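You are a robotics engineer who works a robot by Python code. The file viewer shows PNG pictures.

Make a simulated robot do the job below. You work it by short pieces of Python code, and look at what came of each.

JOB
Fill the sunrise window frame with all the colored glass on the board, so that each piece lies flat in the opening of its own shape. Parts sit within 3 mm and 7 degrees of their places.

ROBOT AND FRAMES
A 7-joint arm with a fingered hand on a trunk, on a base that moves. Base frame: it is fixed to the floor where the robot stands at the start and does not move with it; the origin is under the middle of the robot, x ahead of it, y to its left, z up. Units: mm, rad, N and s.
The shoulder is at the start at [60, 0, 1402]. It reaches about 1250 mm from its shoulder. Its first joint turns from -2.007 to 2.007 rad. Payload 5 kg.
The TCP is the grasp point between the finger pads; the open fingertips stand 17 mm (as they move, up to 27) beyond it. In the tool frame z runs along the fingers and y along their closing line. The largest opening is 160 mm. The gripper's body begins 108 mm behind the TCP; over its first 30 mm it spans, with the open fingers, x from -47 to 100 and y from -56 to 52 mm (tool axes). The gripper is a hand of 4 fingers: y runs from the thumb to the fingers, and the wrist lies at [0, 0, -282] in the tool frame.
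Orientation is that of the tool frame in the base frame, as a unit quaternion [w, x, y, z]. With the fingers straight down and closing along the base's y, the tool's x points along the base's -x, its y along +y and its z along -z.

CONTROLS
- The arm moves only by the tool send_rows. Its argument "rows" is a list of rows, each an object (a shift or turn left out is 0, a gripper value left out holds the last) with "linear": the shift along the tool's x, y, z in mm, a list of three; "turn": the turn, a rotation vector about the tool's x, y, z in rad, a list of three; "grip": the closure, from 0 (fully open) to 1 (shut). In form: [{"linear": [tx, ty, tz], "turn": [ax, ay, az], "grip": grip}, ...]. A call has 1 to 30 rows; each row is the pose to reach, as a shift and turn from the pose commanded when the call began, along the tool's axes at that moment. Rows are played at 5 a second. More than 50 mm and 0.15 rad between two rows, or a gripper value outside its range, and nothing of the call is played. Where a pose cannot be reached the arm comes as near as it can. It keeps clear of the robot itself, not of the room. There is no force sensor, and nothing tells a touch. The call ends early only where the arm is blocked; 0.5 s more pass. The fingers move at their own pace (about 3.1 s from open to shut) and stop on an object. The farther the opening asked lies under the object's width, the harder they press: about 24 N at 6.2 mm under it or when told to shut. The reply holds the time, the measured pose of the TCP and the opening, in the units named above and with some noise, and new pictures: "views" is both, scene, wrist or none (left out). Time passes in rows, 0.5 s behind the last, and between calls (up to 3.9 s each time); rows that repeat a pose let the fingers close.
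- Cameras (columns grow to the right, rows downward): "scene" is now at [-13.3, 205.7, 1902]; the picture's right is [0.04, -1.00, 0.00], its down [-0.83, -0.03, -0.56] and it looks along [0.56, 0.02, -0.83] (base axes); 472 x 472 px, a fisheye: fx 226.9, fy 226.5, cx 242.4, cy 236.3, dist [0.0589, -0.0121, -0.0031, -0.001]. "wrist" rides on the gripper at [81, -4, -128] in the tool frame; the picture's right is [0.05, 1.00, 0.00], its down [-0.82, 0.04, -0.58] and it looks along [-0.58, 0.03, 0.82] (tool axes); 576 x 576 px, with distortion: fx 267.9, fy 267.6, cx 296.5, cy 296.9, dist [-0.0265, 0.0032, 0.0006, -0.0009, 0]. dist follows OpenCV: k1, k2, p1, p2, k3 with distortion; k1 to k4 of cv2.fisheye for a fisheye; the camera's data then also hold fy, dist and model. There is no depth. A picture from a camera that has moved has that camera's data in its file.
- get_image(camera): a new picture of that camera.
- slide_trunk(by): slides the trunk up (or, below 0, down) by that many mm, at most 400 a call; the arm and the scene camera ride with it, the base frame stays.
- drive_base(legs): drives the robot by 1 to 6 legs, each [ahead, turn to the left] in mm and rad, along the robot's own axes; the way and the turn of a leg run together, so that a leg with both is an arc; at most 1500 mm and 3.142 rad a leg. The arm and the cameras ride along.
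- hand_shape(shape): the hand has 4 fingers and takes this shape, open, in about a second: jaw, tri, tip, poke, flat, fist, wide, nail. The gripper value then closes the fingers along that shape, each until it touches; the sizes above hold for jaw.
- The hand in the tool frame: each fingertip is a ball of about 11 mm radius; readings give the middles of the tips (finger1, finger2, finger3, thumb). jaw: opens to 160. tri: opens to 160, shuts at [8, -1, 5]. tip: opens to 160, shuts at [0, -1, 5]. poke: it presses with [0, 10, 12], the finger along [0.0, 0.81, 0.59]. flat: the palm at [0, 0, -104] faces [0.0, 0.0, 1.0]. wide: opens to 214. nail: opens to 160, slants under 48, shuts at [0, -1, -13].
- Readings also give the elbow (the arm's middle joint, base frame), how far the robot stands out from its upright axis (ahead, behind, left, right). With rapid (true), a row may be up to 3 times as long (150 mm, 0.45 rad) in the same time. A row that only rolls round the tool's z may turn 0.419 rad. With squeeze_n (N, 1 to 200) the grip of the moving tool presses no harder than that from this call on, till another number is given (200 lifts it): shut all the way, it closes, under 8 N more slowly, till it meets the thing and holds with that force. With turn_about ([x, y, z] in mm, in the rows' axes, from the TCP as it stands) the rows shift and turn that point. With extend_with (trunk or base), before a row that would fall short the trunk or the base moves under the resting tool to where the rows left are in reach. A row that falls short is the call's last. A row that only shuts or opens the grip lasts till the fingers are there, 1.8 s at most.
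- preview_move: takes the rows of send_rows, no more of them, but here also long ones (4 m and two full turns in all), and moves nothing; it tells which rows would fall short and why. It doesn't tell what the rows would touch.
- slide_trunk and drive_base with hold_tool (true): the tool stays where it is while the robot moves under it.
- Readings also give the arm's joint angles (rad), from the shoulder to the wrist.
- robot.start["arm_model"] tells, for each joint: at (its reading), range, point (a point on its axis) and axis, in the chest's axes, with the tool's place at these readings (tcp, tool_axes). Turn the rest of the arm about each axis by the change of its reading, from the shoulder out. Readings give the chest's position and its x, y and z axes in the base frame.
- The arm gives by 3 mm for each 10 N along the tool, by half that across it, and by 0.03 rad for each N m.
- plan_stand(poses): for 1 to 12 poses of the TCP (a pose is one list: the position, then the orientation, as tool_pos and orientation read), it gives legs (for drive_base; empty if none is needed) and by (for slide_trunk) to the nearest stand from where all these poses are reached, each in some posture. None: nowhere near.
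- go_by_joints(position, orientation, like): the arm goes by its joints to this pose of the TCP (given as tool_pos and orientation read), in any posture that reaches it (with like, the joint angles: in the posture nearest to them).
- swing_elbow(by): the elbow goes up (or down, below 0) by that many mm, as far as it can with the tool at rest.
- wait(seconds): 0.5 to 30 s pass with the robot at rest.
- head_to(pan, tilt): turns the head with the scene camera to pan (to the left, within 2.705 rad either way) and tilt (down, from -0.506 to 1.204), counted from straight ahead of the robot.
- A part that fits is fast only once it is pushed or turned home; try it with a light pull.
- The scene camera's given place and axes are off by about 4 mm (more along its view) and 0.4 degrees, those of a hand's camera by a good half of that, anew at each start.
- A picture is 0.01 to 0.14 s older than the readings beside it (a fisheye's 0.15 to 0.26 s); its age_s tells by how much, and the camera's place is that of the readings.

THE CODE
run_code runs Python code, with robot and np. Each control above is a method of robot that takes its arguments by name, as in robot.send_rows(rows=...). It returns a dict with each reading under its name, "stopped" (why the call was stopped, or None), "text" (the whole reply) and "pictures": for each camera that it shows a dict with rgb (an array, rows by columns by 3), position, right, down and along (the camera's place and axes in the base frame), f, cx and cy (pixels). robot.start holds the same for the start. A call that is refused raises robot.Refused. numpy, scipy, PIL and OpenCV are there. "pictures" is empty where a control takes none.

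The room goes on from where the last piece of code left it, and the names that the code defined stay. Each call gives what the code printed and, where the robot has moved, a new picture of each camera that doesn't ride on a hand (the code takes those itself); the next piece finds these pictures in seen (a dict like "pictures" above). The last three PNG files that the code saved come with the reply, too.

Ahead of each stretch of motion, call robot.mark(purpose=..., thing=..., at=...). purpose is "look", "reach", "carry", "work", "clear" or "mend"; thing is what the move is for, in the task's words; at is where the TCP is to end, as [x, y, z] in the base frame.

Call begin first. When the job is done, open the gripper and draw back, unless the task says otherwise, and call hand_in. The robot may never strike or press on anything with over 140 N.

Request:
begin()

```text
The code runs in /workdir/runs/start0.
t: 0.0
tool_pos: [511.8, -314.3, 1031.8]
orientation: [0.0, 0.0, 1.0, -0.001]
opening: 160.0
shape: jaw
fingertips: [[29.2, 90.1, 7.2], [0.1, 90.2, 7.2], [-30.2, 89.7, 6.5], [-0.8, -92.2, 4.6]]
joint angles: [0.675, 0.777, 0.099, 2.051, -0.234, 0.335, -1.955]
elbow: [361.7, -236.2, 1727.0]
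trunk travel left (down, up): [-757.0, 233.0]
robot x, y, heading: [0.6, 1.1, 0.002]
stands out: [575.0, 314.0, 349.0, 423.0]
chest position: [-17.4, -0.0, 1404.2]
chest axes: [[0.9999, 0.0, 0.0129], [0.0, 1.0, 0.0001], [-0.0129, -0.0001, 0.9999]]
head pan, tilt: [0.037, 0.986]
at 0 s; pictures: scene
```

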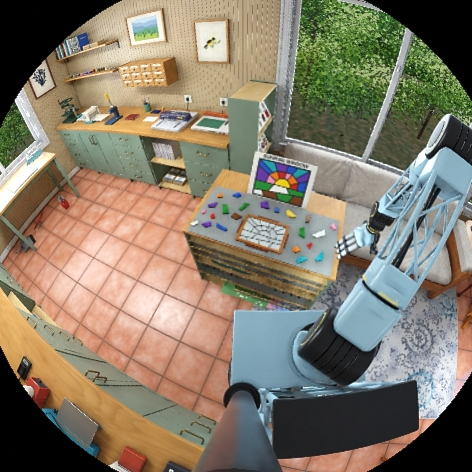

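```python
import numpy as np, cv2, json
from PIL import Image
print({k:v for k,v in robot.start.items() if k not in ('pictures','text')})
print(robot.start['text'])
s=robot.get_image(camera='scene')
print(s.keys())
p=s['pictures']['scene']; print({k:v for k,v in p.items() if k!='rgb'})
im=p['rgb']
Image.fromarray(im[140:310,175:365]).resize((190*6,170*6),Image.BICUBIC).save('a.png')
w=robot.get_image(camera='wrist')['pictures']['wrist'];print({k:v for k,v in w.items() if k!='rgb'})
Image.fromarray(w['rgb']).resize((1152,1152),Image.BICUBIC).save('b.png')
```

```text
{'stopped': None, 't': 0.0, 'tool_pos': [511.8, -314.3, 1031.8], 'orientation': [0.0, 0.0, 1.0, -0.001], 'opening': 160.0, 'shape': 'jaw', 'fingertips': [[29.2, 90.1, 7.2], [0.1, 90.2, 7.2], [-30.2, 89.7, 6.5], [-0.8, -92.2, 4.6]], 'joint angles': [0.675, 0.777, 0.099, 2.051, -0.234, 0.335, -1.955], 'elbow': [361.7, -236.2, 1727.0], 'trunk travel left (down, up)': [-757.0, 233.0], 'robot x, y, heading': [0.6, 1.1, 0.002], 'stands out': [575.0, 314.0, 349.0, 423.0], 'chest position': [-17.4, -0.0, 1404.2], 'chest axes': [[0.9999, 0.0, 0.0129], [0.0, 1.0, 0.0001], [-0.0129, -0.0001, 0.9999]], 'head pan, tilt': [0.037, 0.986], 'arm_model': {'at': [0.67527, 0.77615, 0.09931, 2.05111, -0.23318, 0.33423, -1.95407], 'range': [[-1.95477, 1.95477], [-0.31416, 2.70526], [-2.56563, 2.56563], [0.03491, 2.56563], [-2.86234, 2.86234], [-2.00713, 2.00713], [-3.00197, 3.00197]], 'point': [[76.7, 0.1, -103.6], [78.0, 0.1, -3.6], [161.3, -65.5, 102.2], [381.8, -234.3, 318.7], [456.7, -276.5, 191.3], [544.9, -315.0, -106.9], [543.3, -315.0, -176.9]], 'axis': [[-0.0129, -0.0001, -0.9999], [0.6251, 0.7805, -0.0081], [0.556, -0.4379, 0.7065], [0.5677, 0.8209, 0.0621], [0.2816, -0.1227, -0.9517], [0.3736, 0.9275, -0.0091], [-0.024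, -0.0001, -0.9997]], 'slides': [False, False, False, False, False, False, False], 'tcp': [538.2, -315.0, -388.5], 'tool_axes': [[-0.9997, -0.0003, 0.024], [-0.0003, 1.0, -0.0001], [-0.024, -0.0001, -0.9997]]}}
t: 0.0
tool_pos: [511.8, -314.3, 1031.8]
orientation: [0.0, 0.0, 1.0, -0.001]
opening: 160.0
shape: jaw
fingertips: [[29.2, 90.1, 7.2], [0.1, 90.2, 7.2], [-30.2, 89.7, 6.5], [-0.8, -92.2, 4.6]]
joint angles: [0.675, 0.777, 0.099, 2.051, -0.234, 0.335, -1.955]
elbow: [361.7, -236.2, 1727.0]
trunk travel left (down, up): [-757.0, 233.0]
robot x, y, heading: [0.6, 1.1, 0.002]
stands out: [575.0, 314.0, 349.0, 423.0]
chest position: [-17.4, -0.0, 1404.2]
chest axes: [[0.9999, 0.0, 0.0129], [0.0, 1.0, 0.0001], [-0.0129, -0.0001, 0.9999]]
head pan, tilt: [0.037, 0.986]
dict_keys(['stopped', 'text', 'taken', 'pictures'])
{'position': array([ -13.3,  205.7, 1902. ]), 'right': array([ 3.690e-02, -9.993e-01,  4.000e-04]), 'down': array([-0.8261, -0.0307, -0.5626]), 'along': array([ 0.5622,  0.0204, -0.8267]), 'f': 226.9, 'cx': 242.4, 'cy': 236.3, 'fy': 226.5, 'dist': array([ 0.0589, -0.0121, -0.0031, -0.001 ]), 'model': 'fisheye', 'age_s': 0.189}
{'position': array([ 430.4, -319.4, 1160.3]), 'right': array([-5.210e-02,  9.987e-01,  4.000e-04]), 'down': array([0.8138, 0.0422, 0.5796]), 'along': array([ 0.5788,  0.0306, -0.8149]), 'f': 267.9, 'cx': 296.5, 'cy': 296.9, 'fy': 267.6, 'dist': array([-0.0265,  0.0032,  0.0006, -0.0009,  0.    ]), 'model': 'radial', 'age_s': 0.032}
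at 0 s; pictures: a.png, b.png
```

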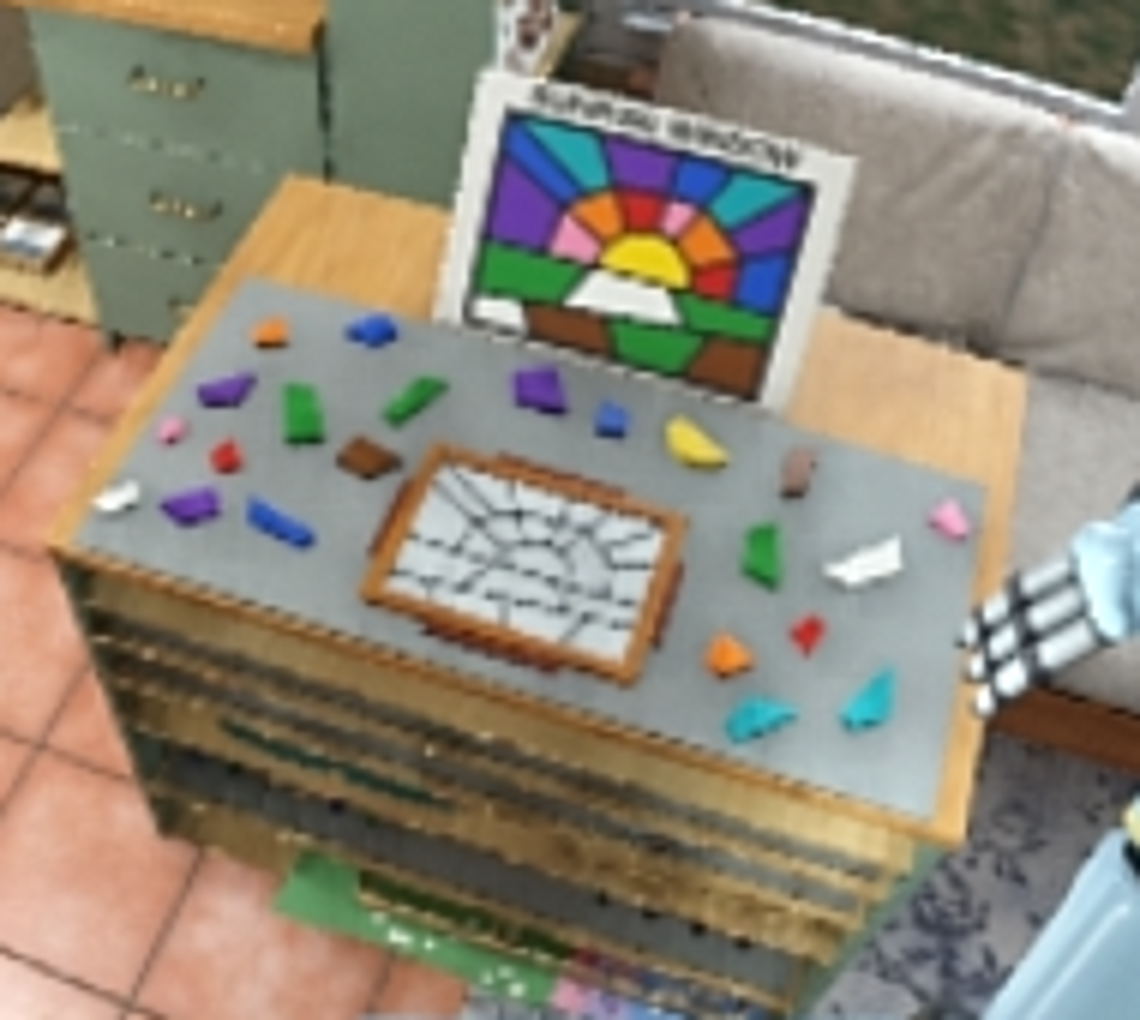

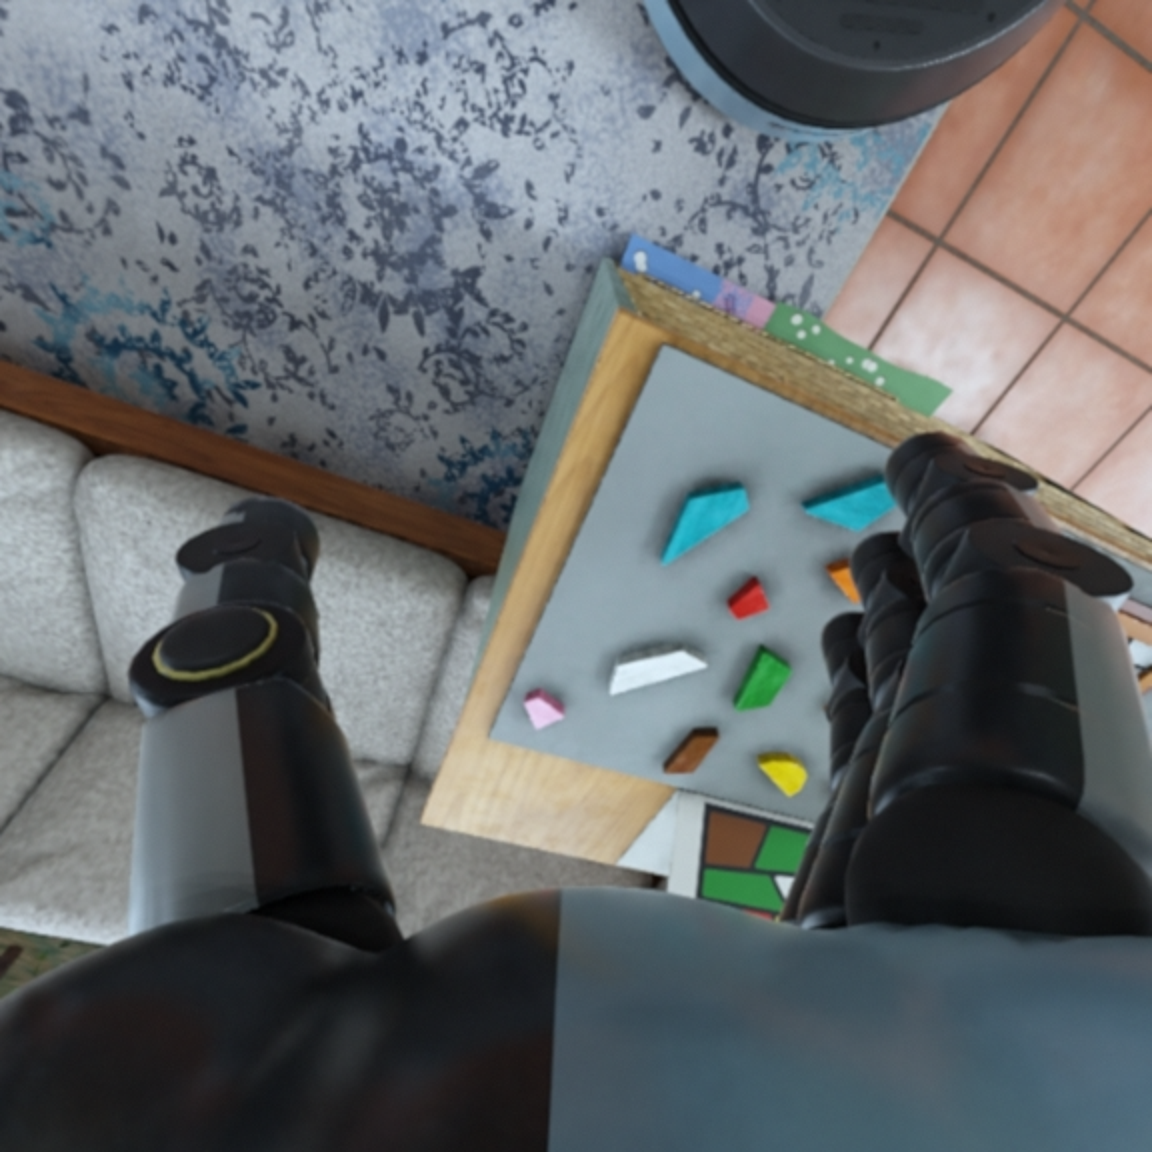

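```python
lib = r'''
import numpy as np, cv2, pickle
from PIL import Image
from scipy.spatial.transform import Rotation as Rot
def camR(p):
    R=np.array([p['right'],p['down'],p['along']],float)
    u,s,vt=np.linalg.svd(R); return u@vt
def Kof(p): return np.array([[p['f'],0,p['cx']],[0,p['fy'],p['cy']],[0,0,1.]])
def proj(p,X):
    X=np.asarray(X,float); sh=X.shape[:-1]; X=X.reshape(-1,3)
    c=(X-p['position'])@camR(p).T
    d=p['dist']
    if p['model']=='fisheye':
        r=np.hypot(c[:,0],c[:,1]); th=np.arctan2(r,c[:,2])
        td=th*(1+d[0]*th**2+d[1]*th**4+d[2]*th**6+d[3]*th**8)
        x=c[:,0]*td/np.maximum(r,1e-9); y=c[:,1]*td/np.maximum(r,1e-9)
    else:
        z=np.maximum(c[:,2],1e-3)
        a=c[:,0]/z; b=c[:,1]/z; r2=np.minimum(a*a+b*b,6.0)
        k=1+d[0]*r2+d[1]*r2**2+d[4]*r2**3
        x=a*k+2*d[2]*a*b+d[3]*(r2+2*a*a); y=b*k+d[2]*(r2+2*b*b)+2*d[3]*a*b
    return np.stack([p['f']*x+p['cx'],p['fy']*y+p['cy']],-1).reshape(sh+(2,))
def rays(p,uv):
    uv=np.asarray(uv,float).reshape(-1,1,2)
    if p['model']=='fisheye':
        n=cv2.fisheye.undistortPoints(uv,Kof(p),np.array(p['dist'],float))
    else:
        n=cv2.undistortPointsIter(uv,Kof(p),np.array(p['dist'],float),None,None,(3,50,1e-10))
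    n=n.reshape(-1,2); d=np.c_[n,np.ones(len(n))]@camR(p)
    return d/np.linalg.norm(d,axis=1)[:,None]
def onz(p,uv,z):
    d=rays(p,uv); t=(z-p['position'][2])/d[:,2]
    return p['position']+d*t[:,None]
def tri(obs):
    A=np.zeros((3,3));b=np.zeros(3)
    for p,uv in obs:
        d=rays(p,uv)[0]; M=np.eye(3)-np.outer(d,d); A+=M; b+=M@p['position']
    X=np.linalg.solve(A,b)
    return X,[np.round(proj(p,X)-uv,2) for p,uv in obs]
def q2R(q): return Rot.from_quat([q[1],q[2],q[3],q[0]]).as_matrix()
def R2q(R):
    q=Rot.from_matrix(R).as_quat(); return [float(q[3]),float(q[0]),float(q[1]),float(q[2])]
def save(a,name,s=1):
    im=Image.fromarray(np.ascontiguousarray(a).astype(np.uint8))
    if s!=1: im=im.resize((int(im.width*s),int(im.height*s)),Image.BICUBIC)
    im.save(name)
'''
open('lib.py','w').write(lib); exec(lib)
S0=p; W0=w
def sc(u,v): return np.array([175+(u+.5)/6-.5,140+(v+.5)/6-.5])
def wr(u,v): return np.array([(u+.5)/2-.5,(v+.5)/2-.5])
pairs={'matNR':((932,818),(665,345)),'matFR':((987,487),(489,738)),'tabNR':((962,838),(620,308)),'tabFR':((1027,374),(421,822)),'red':((808,633),(748,598)),'pink':((950,519),(543,709)),'green':((762,555),(762,679)),'yellow':((695,443),(785,773))}
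for k,(a,b) in pairs.items(): print(k,*tri([(S0,sc(*a)),(W0,wr(*b))]))
```

```text
matNR [ 498.85831229 -267.46910792  777.7101286 ] [array([0.15, 0.27]), array([0.47, 1.32])]
matFR [ 907.36152598 -409.38160137  770.28572822] [array([ 0.09, -0.1 ]), array([ 0.27, -0.33])]
tabNR [ 480.01453286 -297.95539784  771.69617471] [array([0.28, 0.4 ]), array([1.01, 2.09])]
tabFR [1098.98006609 -513.14307865  757.90837455] [array([ 0.13, -0.07]), array([ 0.38, -0.27])]
red [ 700.99010562 -168.24908376  777.46074306] [array([-0.03,  0.24]), array([-0.1 ,  0.81])]
pink [ 853.66466317 -350.24576257  775.93891376] [array([-0.08,  0.12]), array([-0.23,  0.4 ])]
green [ 797.85455429 -131.97614367  776.08410924] [array([ 0.01, -0.02]), array([ 0.02, -0.06])]
yellow [940.22147012 -72.52756426 781.66969499] [array([-0.04,  0.08]), array([-0.09,  0.24])]
at 0 s; pictures: none, as the robot has not moved
```

```python
lib2=r'''
def ortho(p,z,c,size,res,ang=0.,img=None,ret_uv=False):
    """top view: picture up = direction ang, picture right = to the right of it"""
    W,H=int(size[0]/res),int(size[1]/res)
    up=np.array([np.cos(ang),np.sin(ang)]); rt=np.array([np.sin(ang),-np.cos(ang)])
    a=(np.arange(W)-(W-1)/2)*res; b=-(np.arange(H)-(H-1)/2)*res
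    A,B=np.meshgrid(a,b)
    X=np.dstack([c[0]+A*rt[0]+B*up[0],c[1]+A*rt[1]+B*up[1],np.full(A.shape,float(z))])
    uv=proj(p,X).astype(np.float32)
    o=cv2.remap(p['rgb'] if img is None else img,uv[...,0],uv[...,1],cv2.INTER_CUBIC)
    return (o,uv) if ret_uv else o
'''
open('lib.py','a').write(lib2); exec(lib2)
for n,a in {'matNR':(932,818),'matFR':(987,487),'matNL':(75,547),'matFL':(250,280),'tabNL':(50,543),'frNL':(362,598),'frNR':(632,683),'frFR':(686,520),'frFL':(437,445)}.items():
    print(n,onz(S0,sc(*a),772).round(0))
save(ortho(S0,775,(800,100),(1300,1000),1.0),'a.png')
```

```text
matNR [[ 503. -269.  772.]]
matFR [[ 905. -408.  772.]]
matNL [[784. 580. 772.]]
matFL [[1187.  439.  772.]]
tabNL [[788. 607. 772.]]
frNL [[732. 277. 772.]]
frNR [[643.  12. 772.]]
frFR [[843. -56. 772.]]
frFL [[933. 208. 772.]]
at 0 s; pictures: a.png
```

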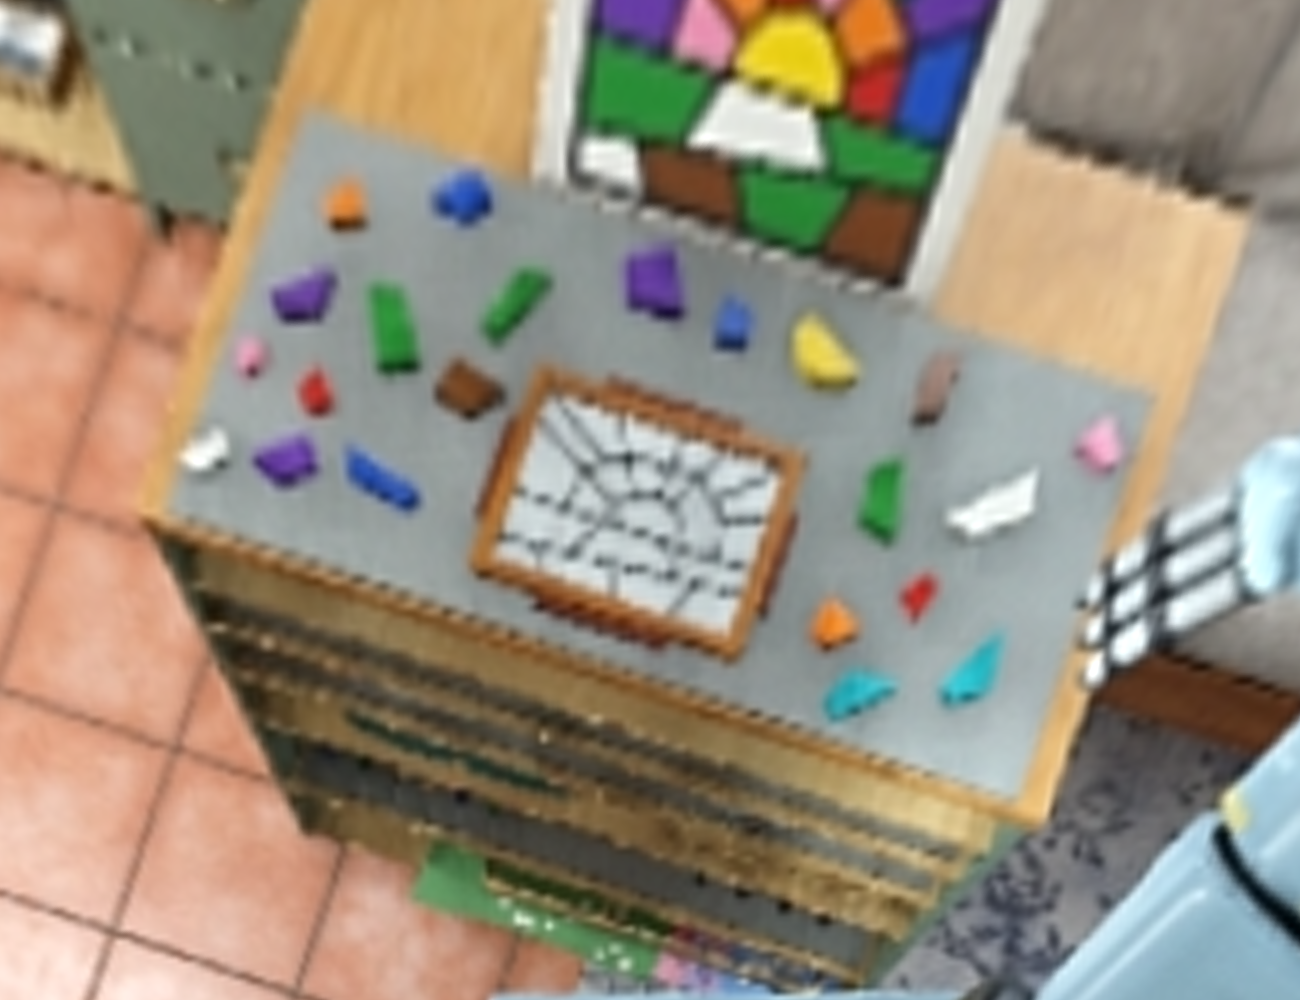

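```python
def grab(cam,n=6):
    ps=[robot.get_image(camera=cam)['pictures'][cam] for _ in range(n)]
    p=dict(ps[0]); p['rgb']=np.mean([q['rgb'].astype(np.float32) for q in ps],0)
    for k in ('position','right','down','along'): p[k]=np.mean([q[k] for q in ps],0)
    p['_sd']=np.std([q['position'] for q in ps],0); p['_nz']=float(np.std([q['rgb'].astype(np.float32) for q in ps],0).mean())
    return p
W0=grab('wrist'); print(W0['_sd'],W0['_nz'],W0['position'])
save(W0['rgb'][220:410,250:460],'a.png',6)
o=ortho(S0,0,(200,100),(2400,2400),2.5); 
cv2.circle(o,(480+40,480+80),int(349/2.5),(255,0,0),1); cv2.circle(o,(480-int(160/2.5),480-int(30/2.5)),int(349/2.5),(0,255,0),1)
save(o,'b.png')
print(robot.plan_stand(poses=[[1095,405,790,0,0,1,0],[1100,287,790,0,0,1,0],[855,-350,790,0,0,1,0],[850,545,790,0,0,1,0],[628,-222,790,0,0,1,0]]))
```

```text
[5.68434189e-14 5.68434189e-14 0.00000000e+00] 4.016023635864258 [ 430.4 -319.4 1160.3]
{'stopped': None, 'text': 'legs: [[0.0, 0.644], [375.0, 0.0], [0.0, -0.644]]\nby: -200.0', 'legs': [[0.0, 0.644], [375.0, 0.0], [0.0, -0.644]], 'by': -200.0, 'pictures': {}}
at 0 s; pictures: scene, a.png, b.png
```

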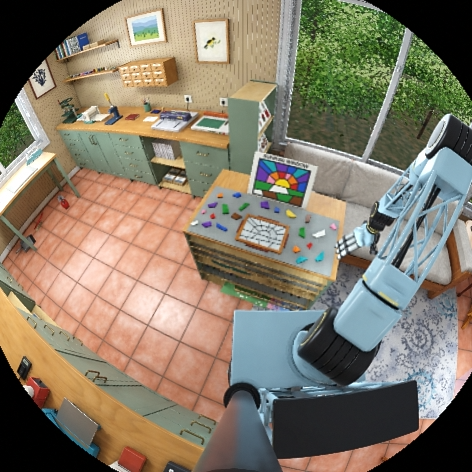

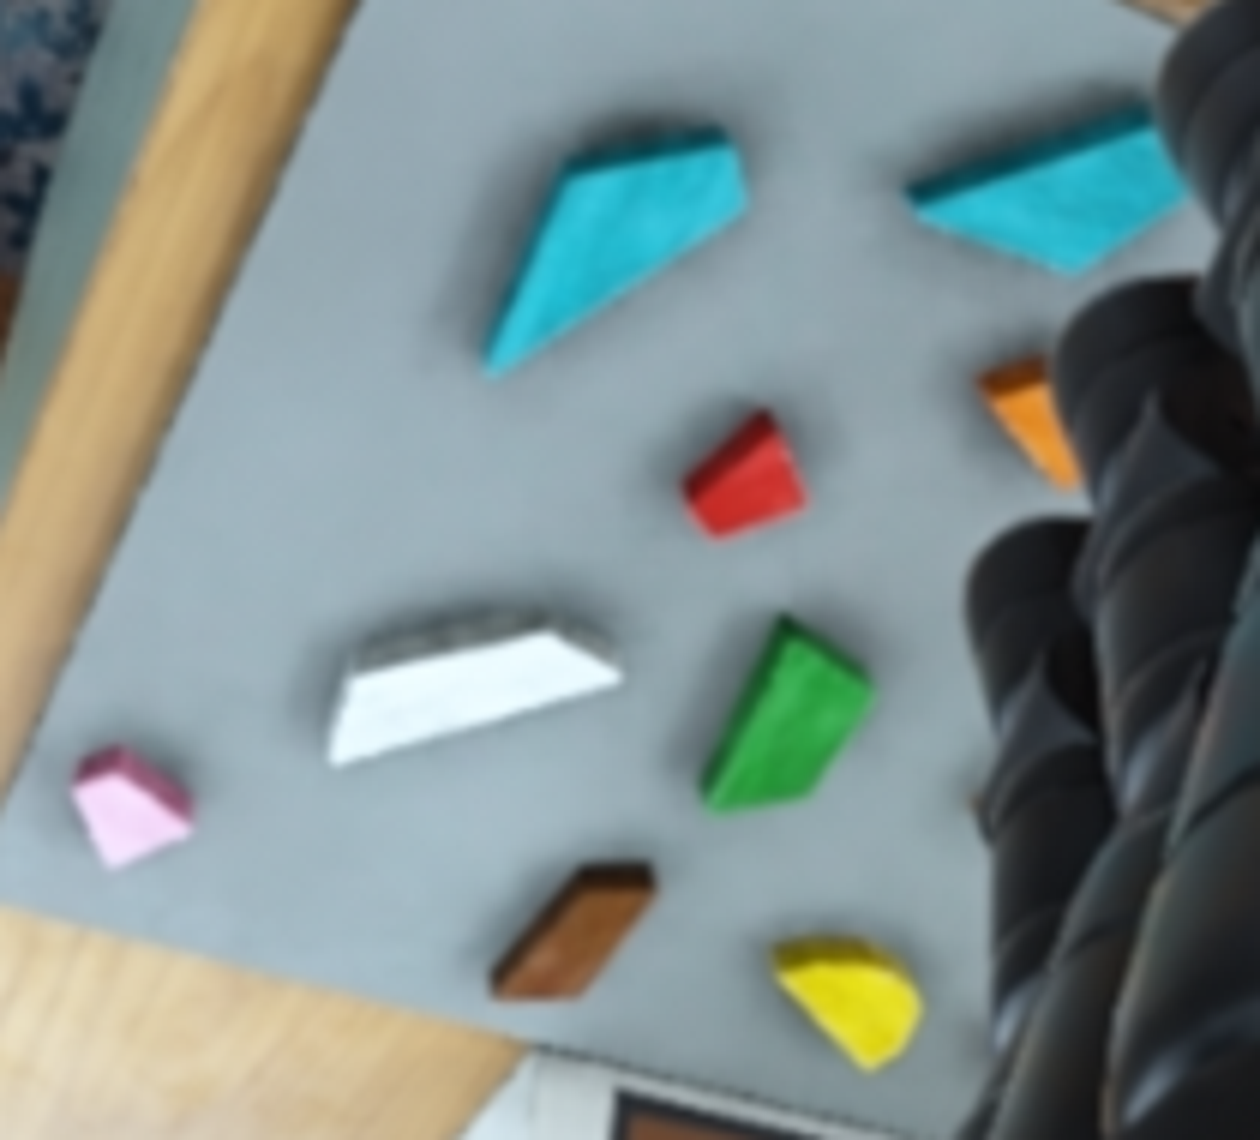

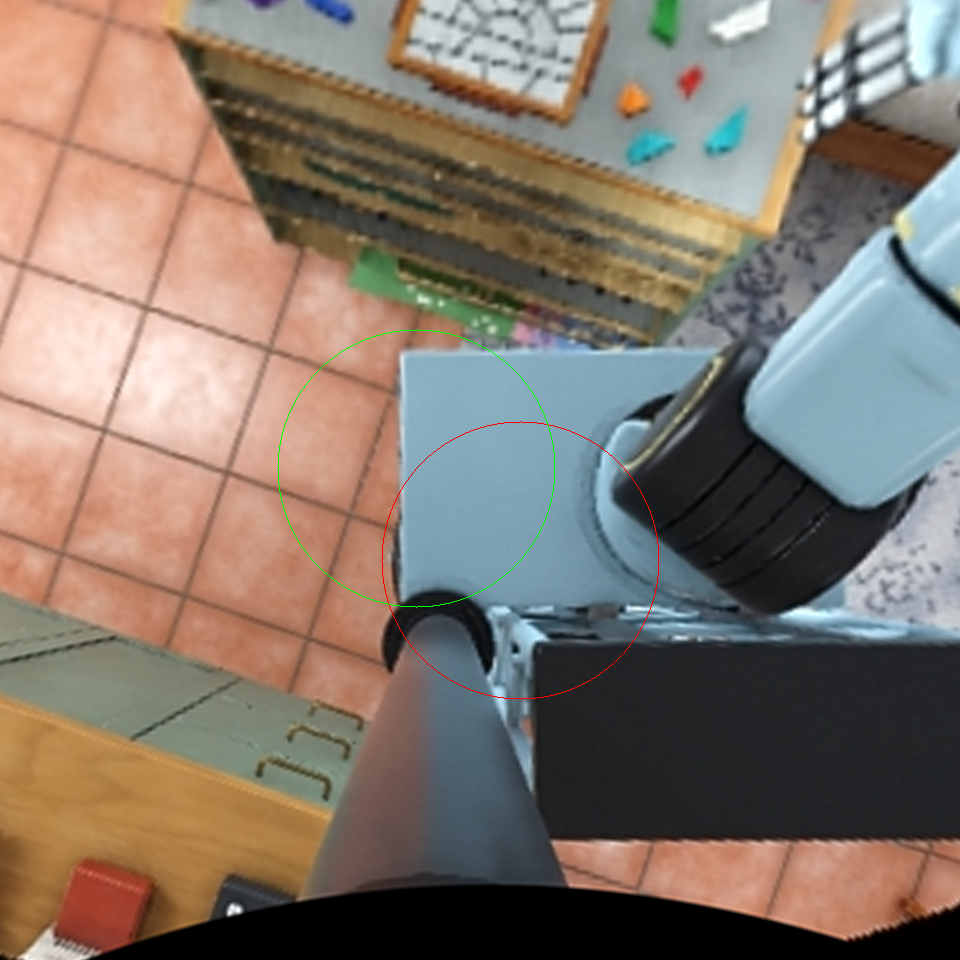

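```python
n_=np.array([0.949,-0.314]); l_=np.array([0.314,0.949])
X,e=tri([(S0,sc(276,906)),(W0,wr(952,392))]); print(X,e,X[:2]@n_,X[:2]@l_)
X,e=tri([(S0,sc(400,935)),(W0,wr(870,366))]); print(X,e,X[:2]@n_,X[:2]@l_)
for z in (0,100,200,300):
    P=onz(W0,[wr(650,20),wr(690,85),wr(760,125),wr(840,135),wr(930,115)],z); print(z,np.hypot(P[:,0],P[:,1]).round(0),P[:,:2].round(0).tolist())
X=onz(W0,wr(632,235),0)[0];print(X,X[:2]@n_,X[:2]@l_)
X=onz(S0,sc(160,835),0)[0];print('cab foot',X,X[:2]@n_,X[:2]@l_)
save(W0['rgb'][0:280,280:576],'a.png',4)
S0a=grab('scene'); save(S0a['rgb'][225:325,180:345],'b.png',7)
```

```text
[672.90249132 418.62599205  55.64015964] [array([-0.06, -0.29]), array([-0.03, -0.66])] 507.13590275948627 608.567448727489
[638.01871014 239.07944604  47.00336653] [array([-0.03, -0.11]), array([-0.03, -0.26])] 530.4088098659901 427.22426928104335
0 [298. 297. 288. 301. 341.] [[170.0, -245.0], [241.0, -173.0], [284.0, -49.0], [288.0, 88.0], [252.0, 230.0]]
100 [316. 317. 305. 305. 324.] [[192.0, -251.0], [257.0, -185.0], [296.0, -72.0], [300.0, 53.0], [267.0, 183.0]]
200 [335. 338. 324. 313. 314.] [[215.0, -258.0], [274.0, -198.0], [309.0, -96.0], [312.0, 18.0], [283.0, 136.0]]
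300 [355. 358. 343. 325. 311.] [[237.0, -264.0], [290.0, -211.0], [322.0, -119.0], [325.0, -17.0], [298.0, 88.0]]
[ 450.95047952 -247.47619091    0.        ] 505.6595290094514 -93.25645460950136
cab foot [796.20646344 611.34023389   0.        ] 563.6391003607596 830.1707114774621
at 0 s; pictures: a.png, b.png
```

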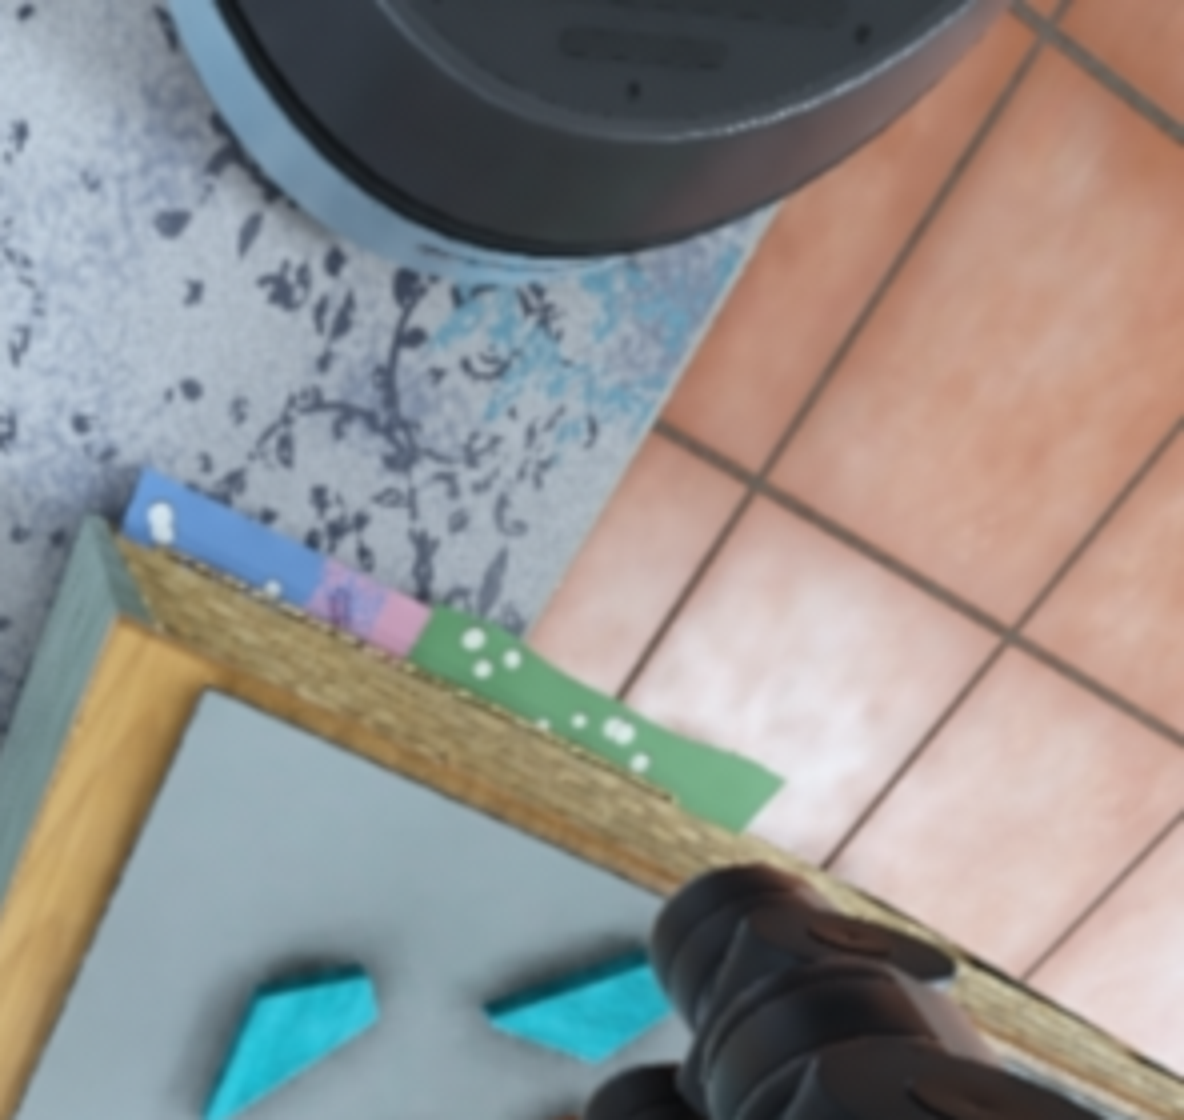

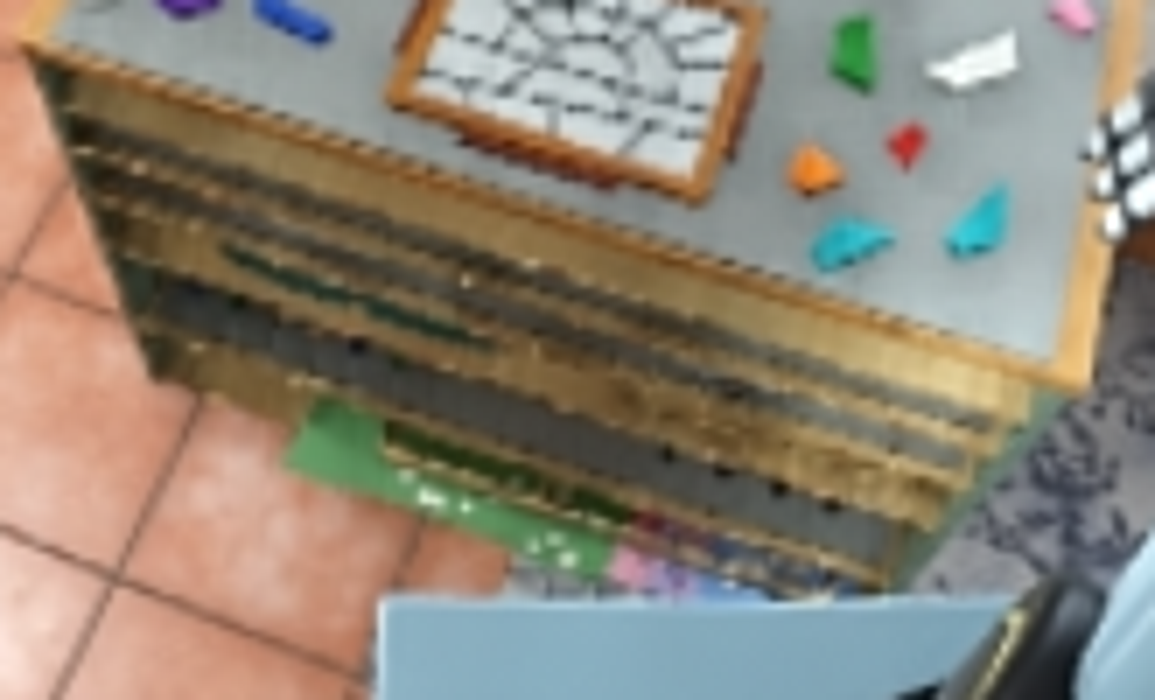

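```python
robot.mark(purpose='reach',thing='the board with the colored glass',at=[606,-192,1032])
r=robot.drive_base(legs=[[40,1.0],[280,0],[35,-1.32]])
print(r['text'])
```

```text
t: 8.1
tool_pos: [601.9, -196.5, 1031.5]
orientation: [0.002, 0.164, 0.987, 0.0]
opening: 160.0
shape: jaw
fingertips: [[29.9, 89.6, 5.8], [-0.1, 89.9, 5.4], [-30.3, 89.6, 5.8], [-0.8, -92.2, 4.6]]
joint angles: [0.759, 0.78, 0.136, 2.047, -0.236, 0.337, -2.009]
elbow: [457.3, -89.7, 1727.9]
trunk travel left (down, up): [-757.0, 233.0]
robot x, y, heading: [216.9, 265.2, -0.326]
stands out: [577.0, 310.0, 354.0, 422.0]
chest position: [226.1, 293.0, 1403.1]
chest axes: [[0.9468, -0.3219, -0.0003], [0.3218, 0.9466, -0.0204], [0.0069, 0.0192, 0.9998]]
head pan, tilt: [0.037, 0.986]
at 8 s; pictures: scene
```

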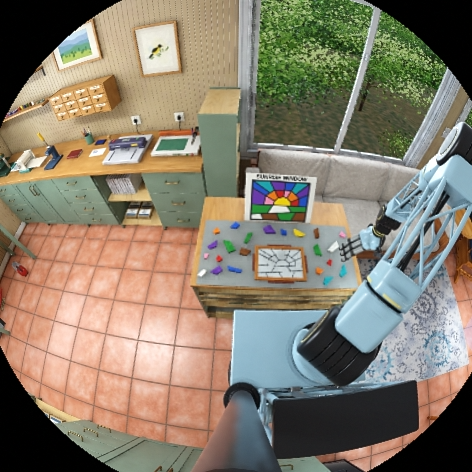

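```python
robot.mark(purpose='reach',thing='the board with the colored glass',at=[602,-196,1032])
r=robot.slide_trunk(by=-320,hold_tool=True)
print(r['text'])
S1=grab('scene',8); W1=grab('wrist',6)
print(S1['position'],W1['position'],W1['_sd'])
ANG=np.radians(-18.4)
save(ortho(S1,784,(800,100),(1050,700),0.75,ANG),'a.png')
save(W1['rgb'],'b.png',2)
```

```text
t: 12.8
tool_pos: [600.7, -197.6, 1032.7]
orientation: [0.002, 0.164, 0.987, -0.001]
opening: 160.0
shape: jaw
fingertips: [[29.9, 89.6, 5.8], [-0.1, 89.9, 5.4], [-30.3, 89.6, 5.8], [-0.8, -92.2, 4.6]]
joint angles: [0.862, 0.321, 0.251, 1.993, -0.082, 0.846, -2.138]
elbow: [357.7, 68.7, 1579.2]
out of reach, approached as far as the arm can: row 1
trunk travel left (down, up): [-476.0, 514.0]
robot x, y, heading: [216.9, 265.3, -0.326]
stands out: [579.0, 310.0, 354.0, 423.0]
chest position: [225.0, 287.4, 1124.3]
chest axes: [[0.9468, -0.3219, 0.0], [0.3218, 0.9466, -0.0209], [0.0067, 0.0197, 0.9998]]
head pan, tilt: [0.037, 0.986]
[ 305.3  488.9 1617.1] [ 522.1 -174.1 1160.7] [0. 0. 0.]
at 13 s; pictures: scene, a.png, b.png
```

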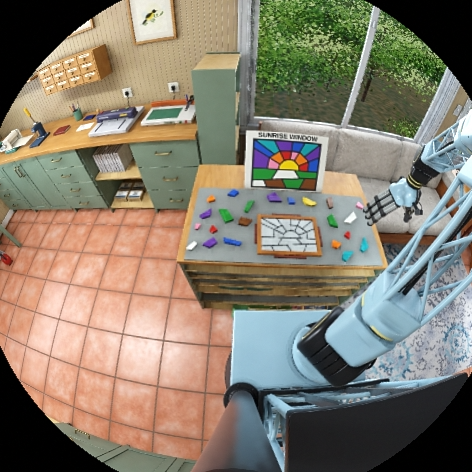

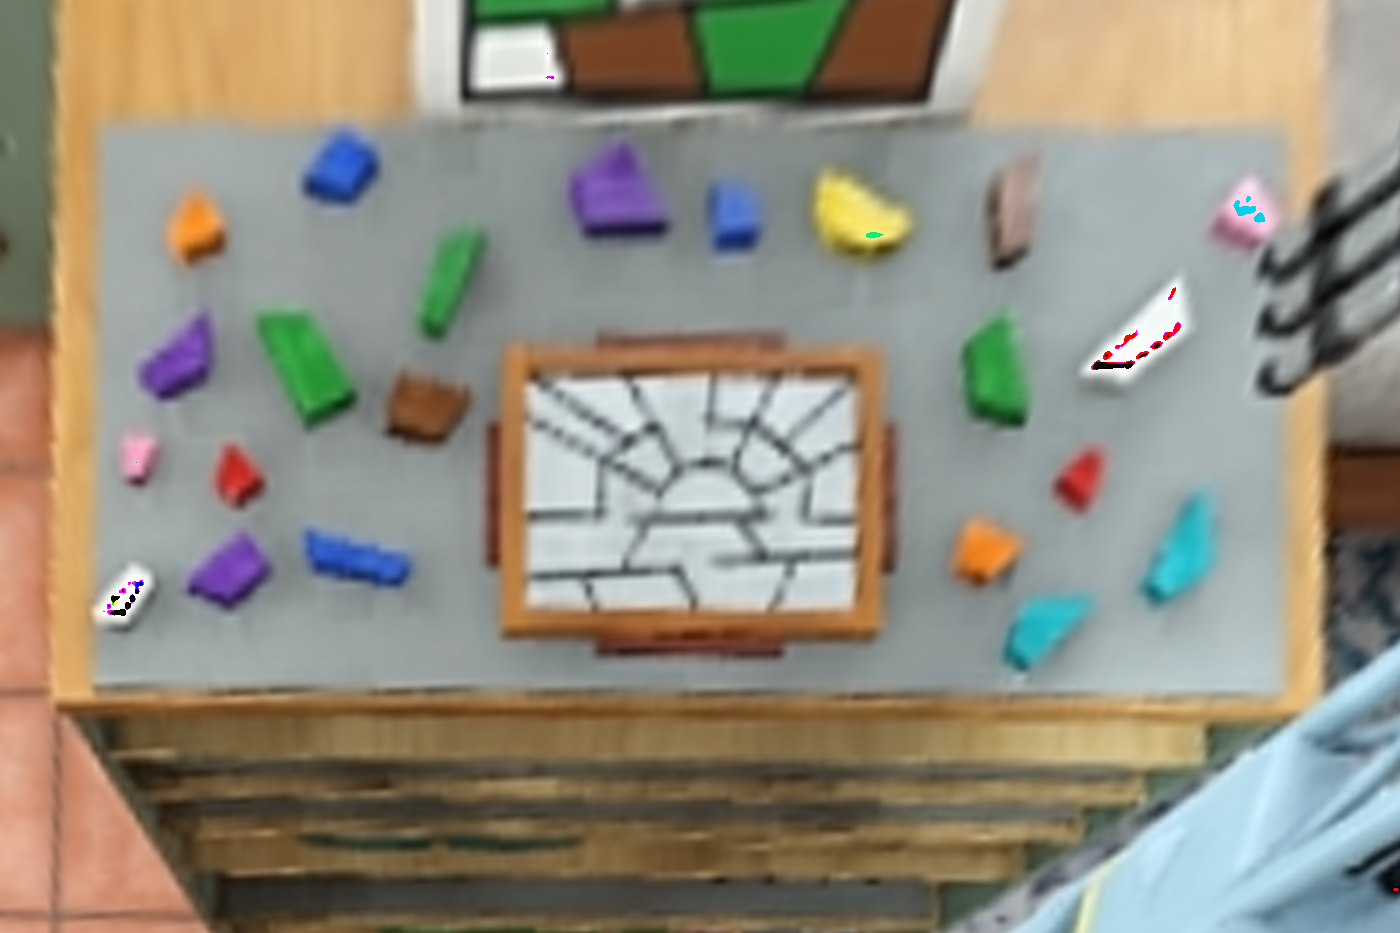

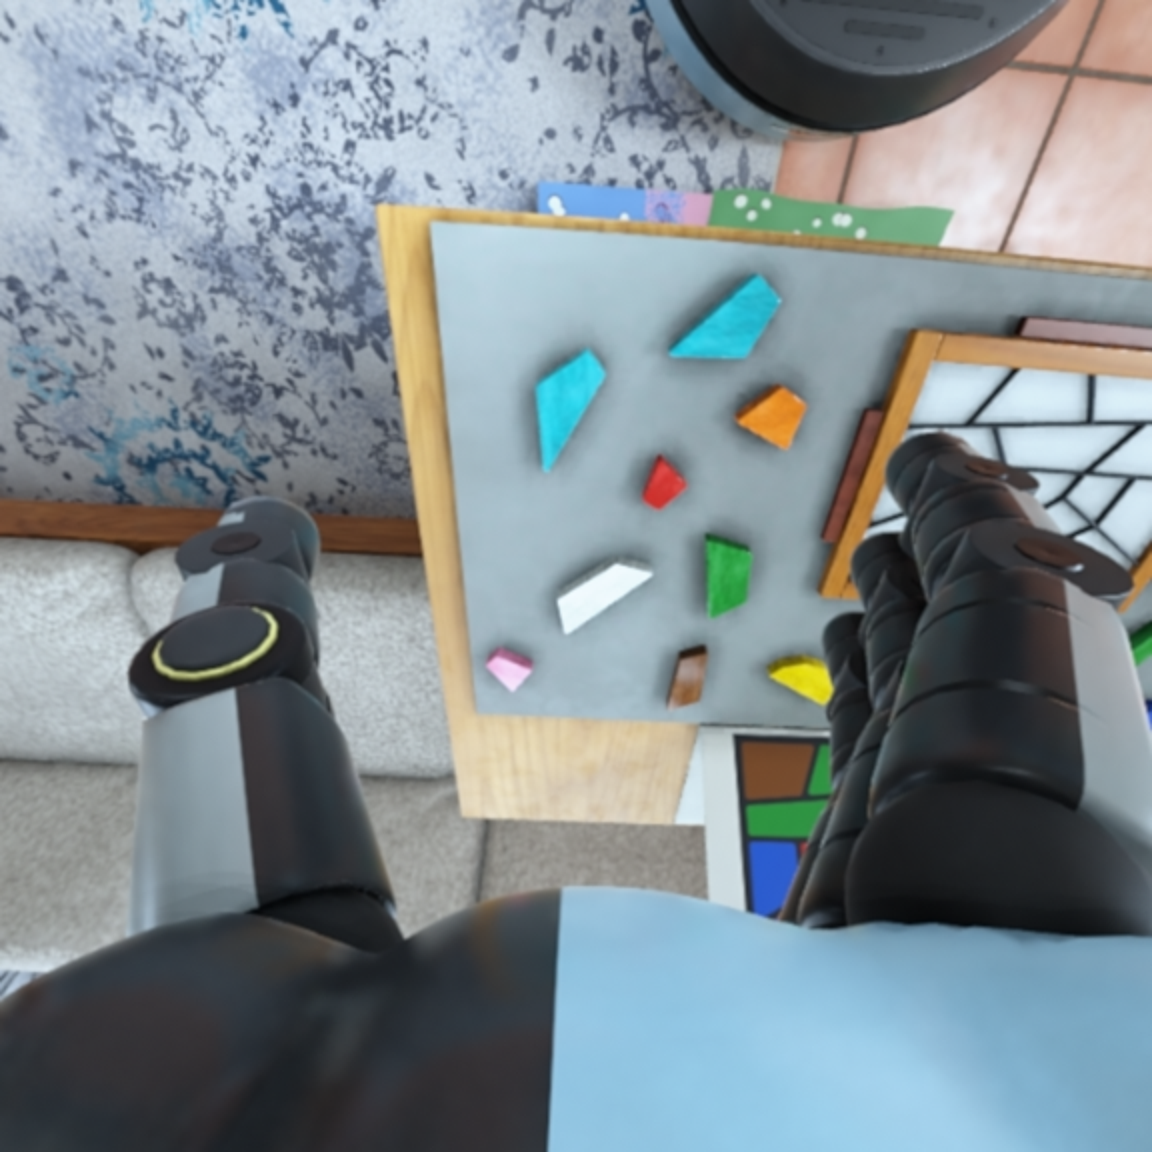

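```python
lib3=r'''
def save(a,name,s=1):
    a=np.clip(a,0,255)
    im=Image.fromarray(np.ascontiguousarray(a).astype(np.uint8))
    if s!=1: im=im.resize((int(im.width*s),int(im.height*s)),Image.BICUBIC)
    im.save(name)
ANG=np.radians(-18.4)
RB=np.array([[np.sin(ANG),np.cos(ANG),0],[-np.cos(ANG),np.sin(ANG),0],[0,0,1.]])  # columns: board axes in base frame
OB=np.array([784.6,110.4,0.])
def toW(P): return np.asarray(P,float)@RB.T+OB
def toB(P): return (np.asarray(P,float)-OB)@RB
def camB(p):
    q=dict(p); q['position']=toB(p['position'])
    for k in ('right','down','along'): q[k]=np.asarray(p[k])@RB
    return q
def Rpsi(psi):
    return np.array([[np.sin(psi),-np.cos(psi),0],[-np.cos(psi),-np.sin(psi),0],[0,0,-1.]]).T
def top(p,z,c,size,res,img=None,ret_uv=False):
    return ortho(p,z,c,size,res,np.pi/2,img,ret_uv)
def poseB(r): return toB(r['tool_pos']), RB.T@q2R(r['orientation'])
'''
open('lib.py','a').write(lib3); exec(lib3)
S1b=camB(S1); W1b=camB(W1); W0b=camB(W0); S0b=camB(S0a)
P,R=poseB(r); print(P,R.round(3))
save(S1['rgb'][120:275,175:385],'a.png',6)
save(W1['rgb'][100:380,200:480],'b.png',4.5)
```

```text
[ 350.30166948  -77.27839516 1032.7       ] [[-0.008 -1.     0.001]
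 [-1.     0.008  0.004]
 [-0.004 -0.001 -1.   ]]
at 13 s; pictures: a.png, b.png
```

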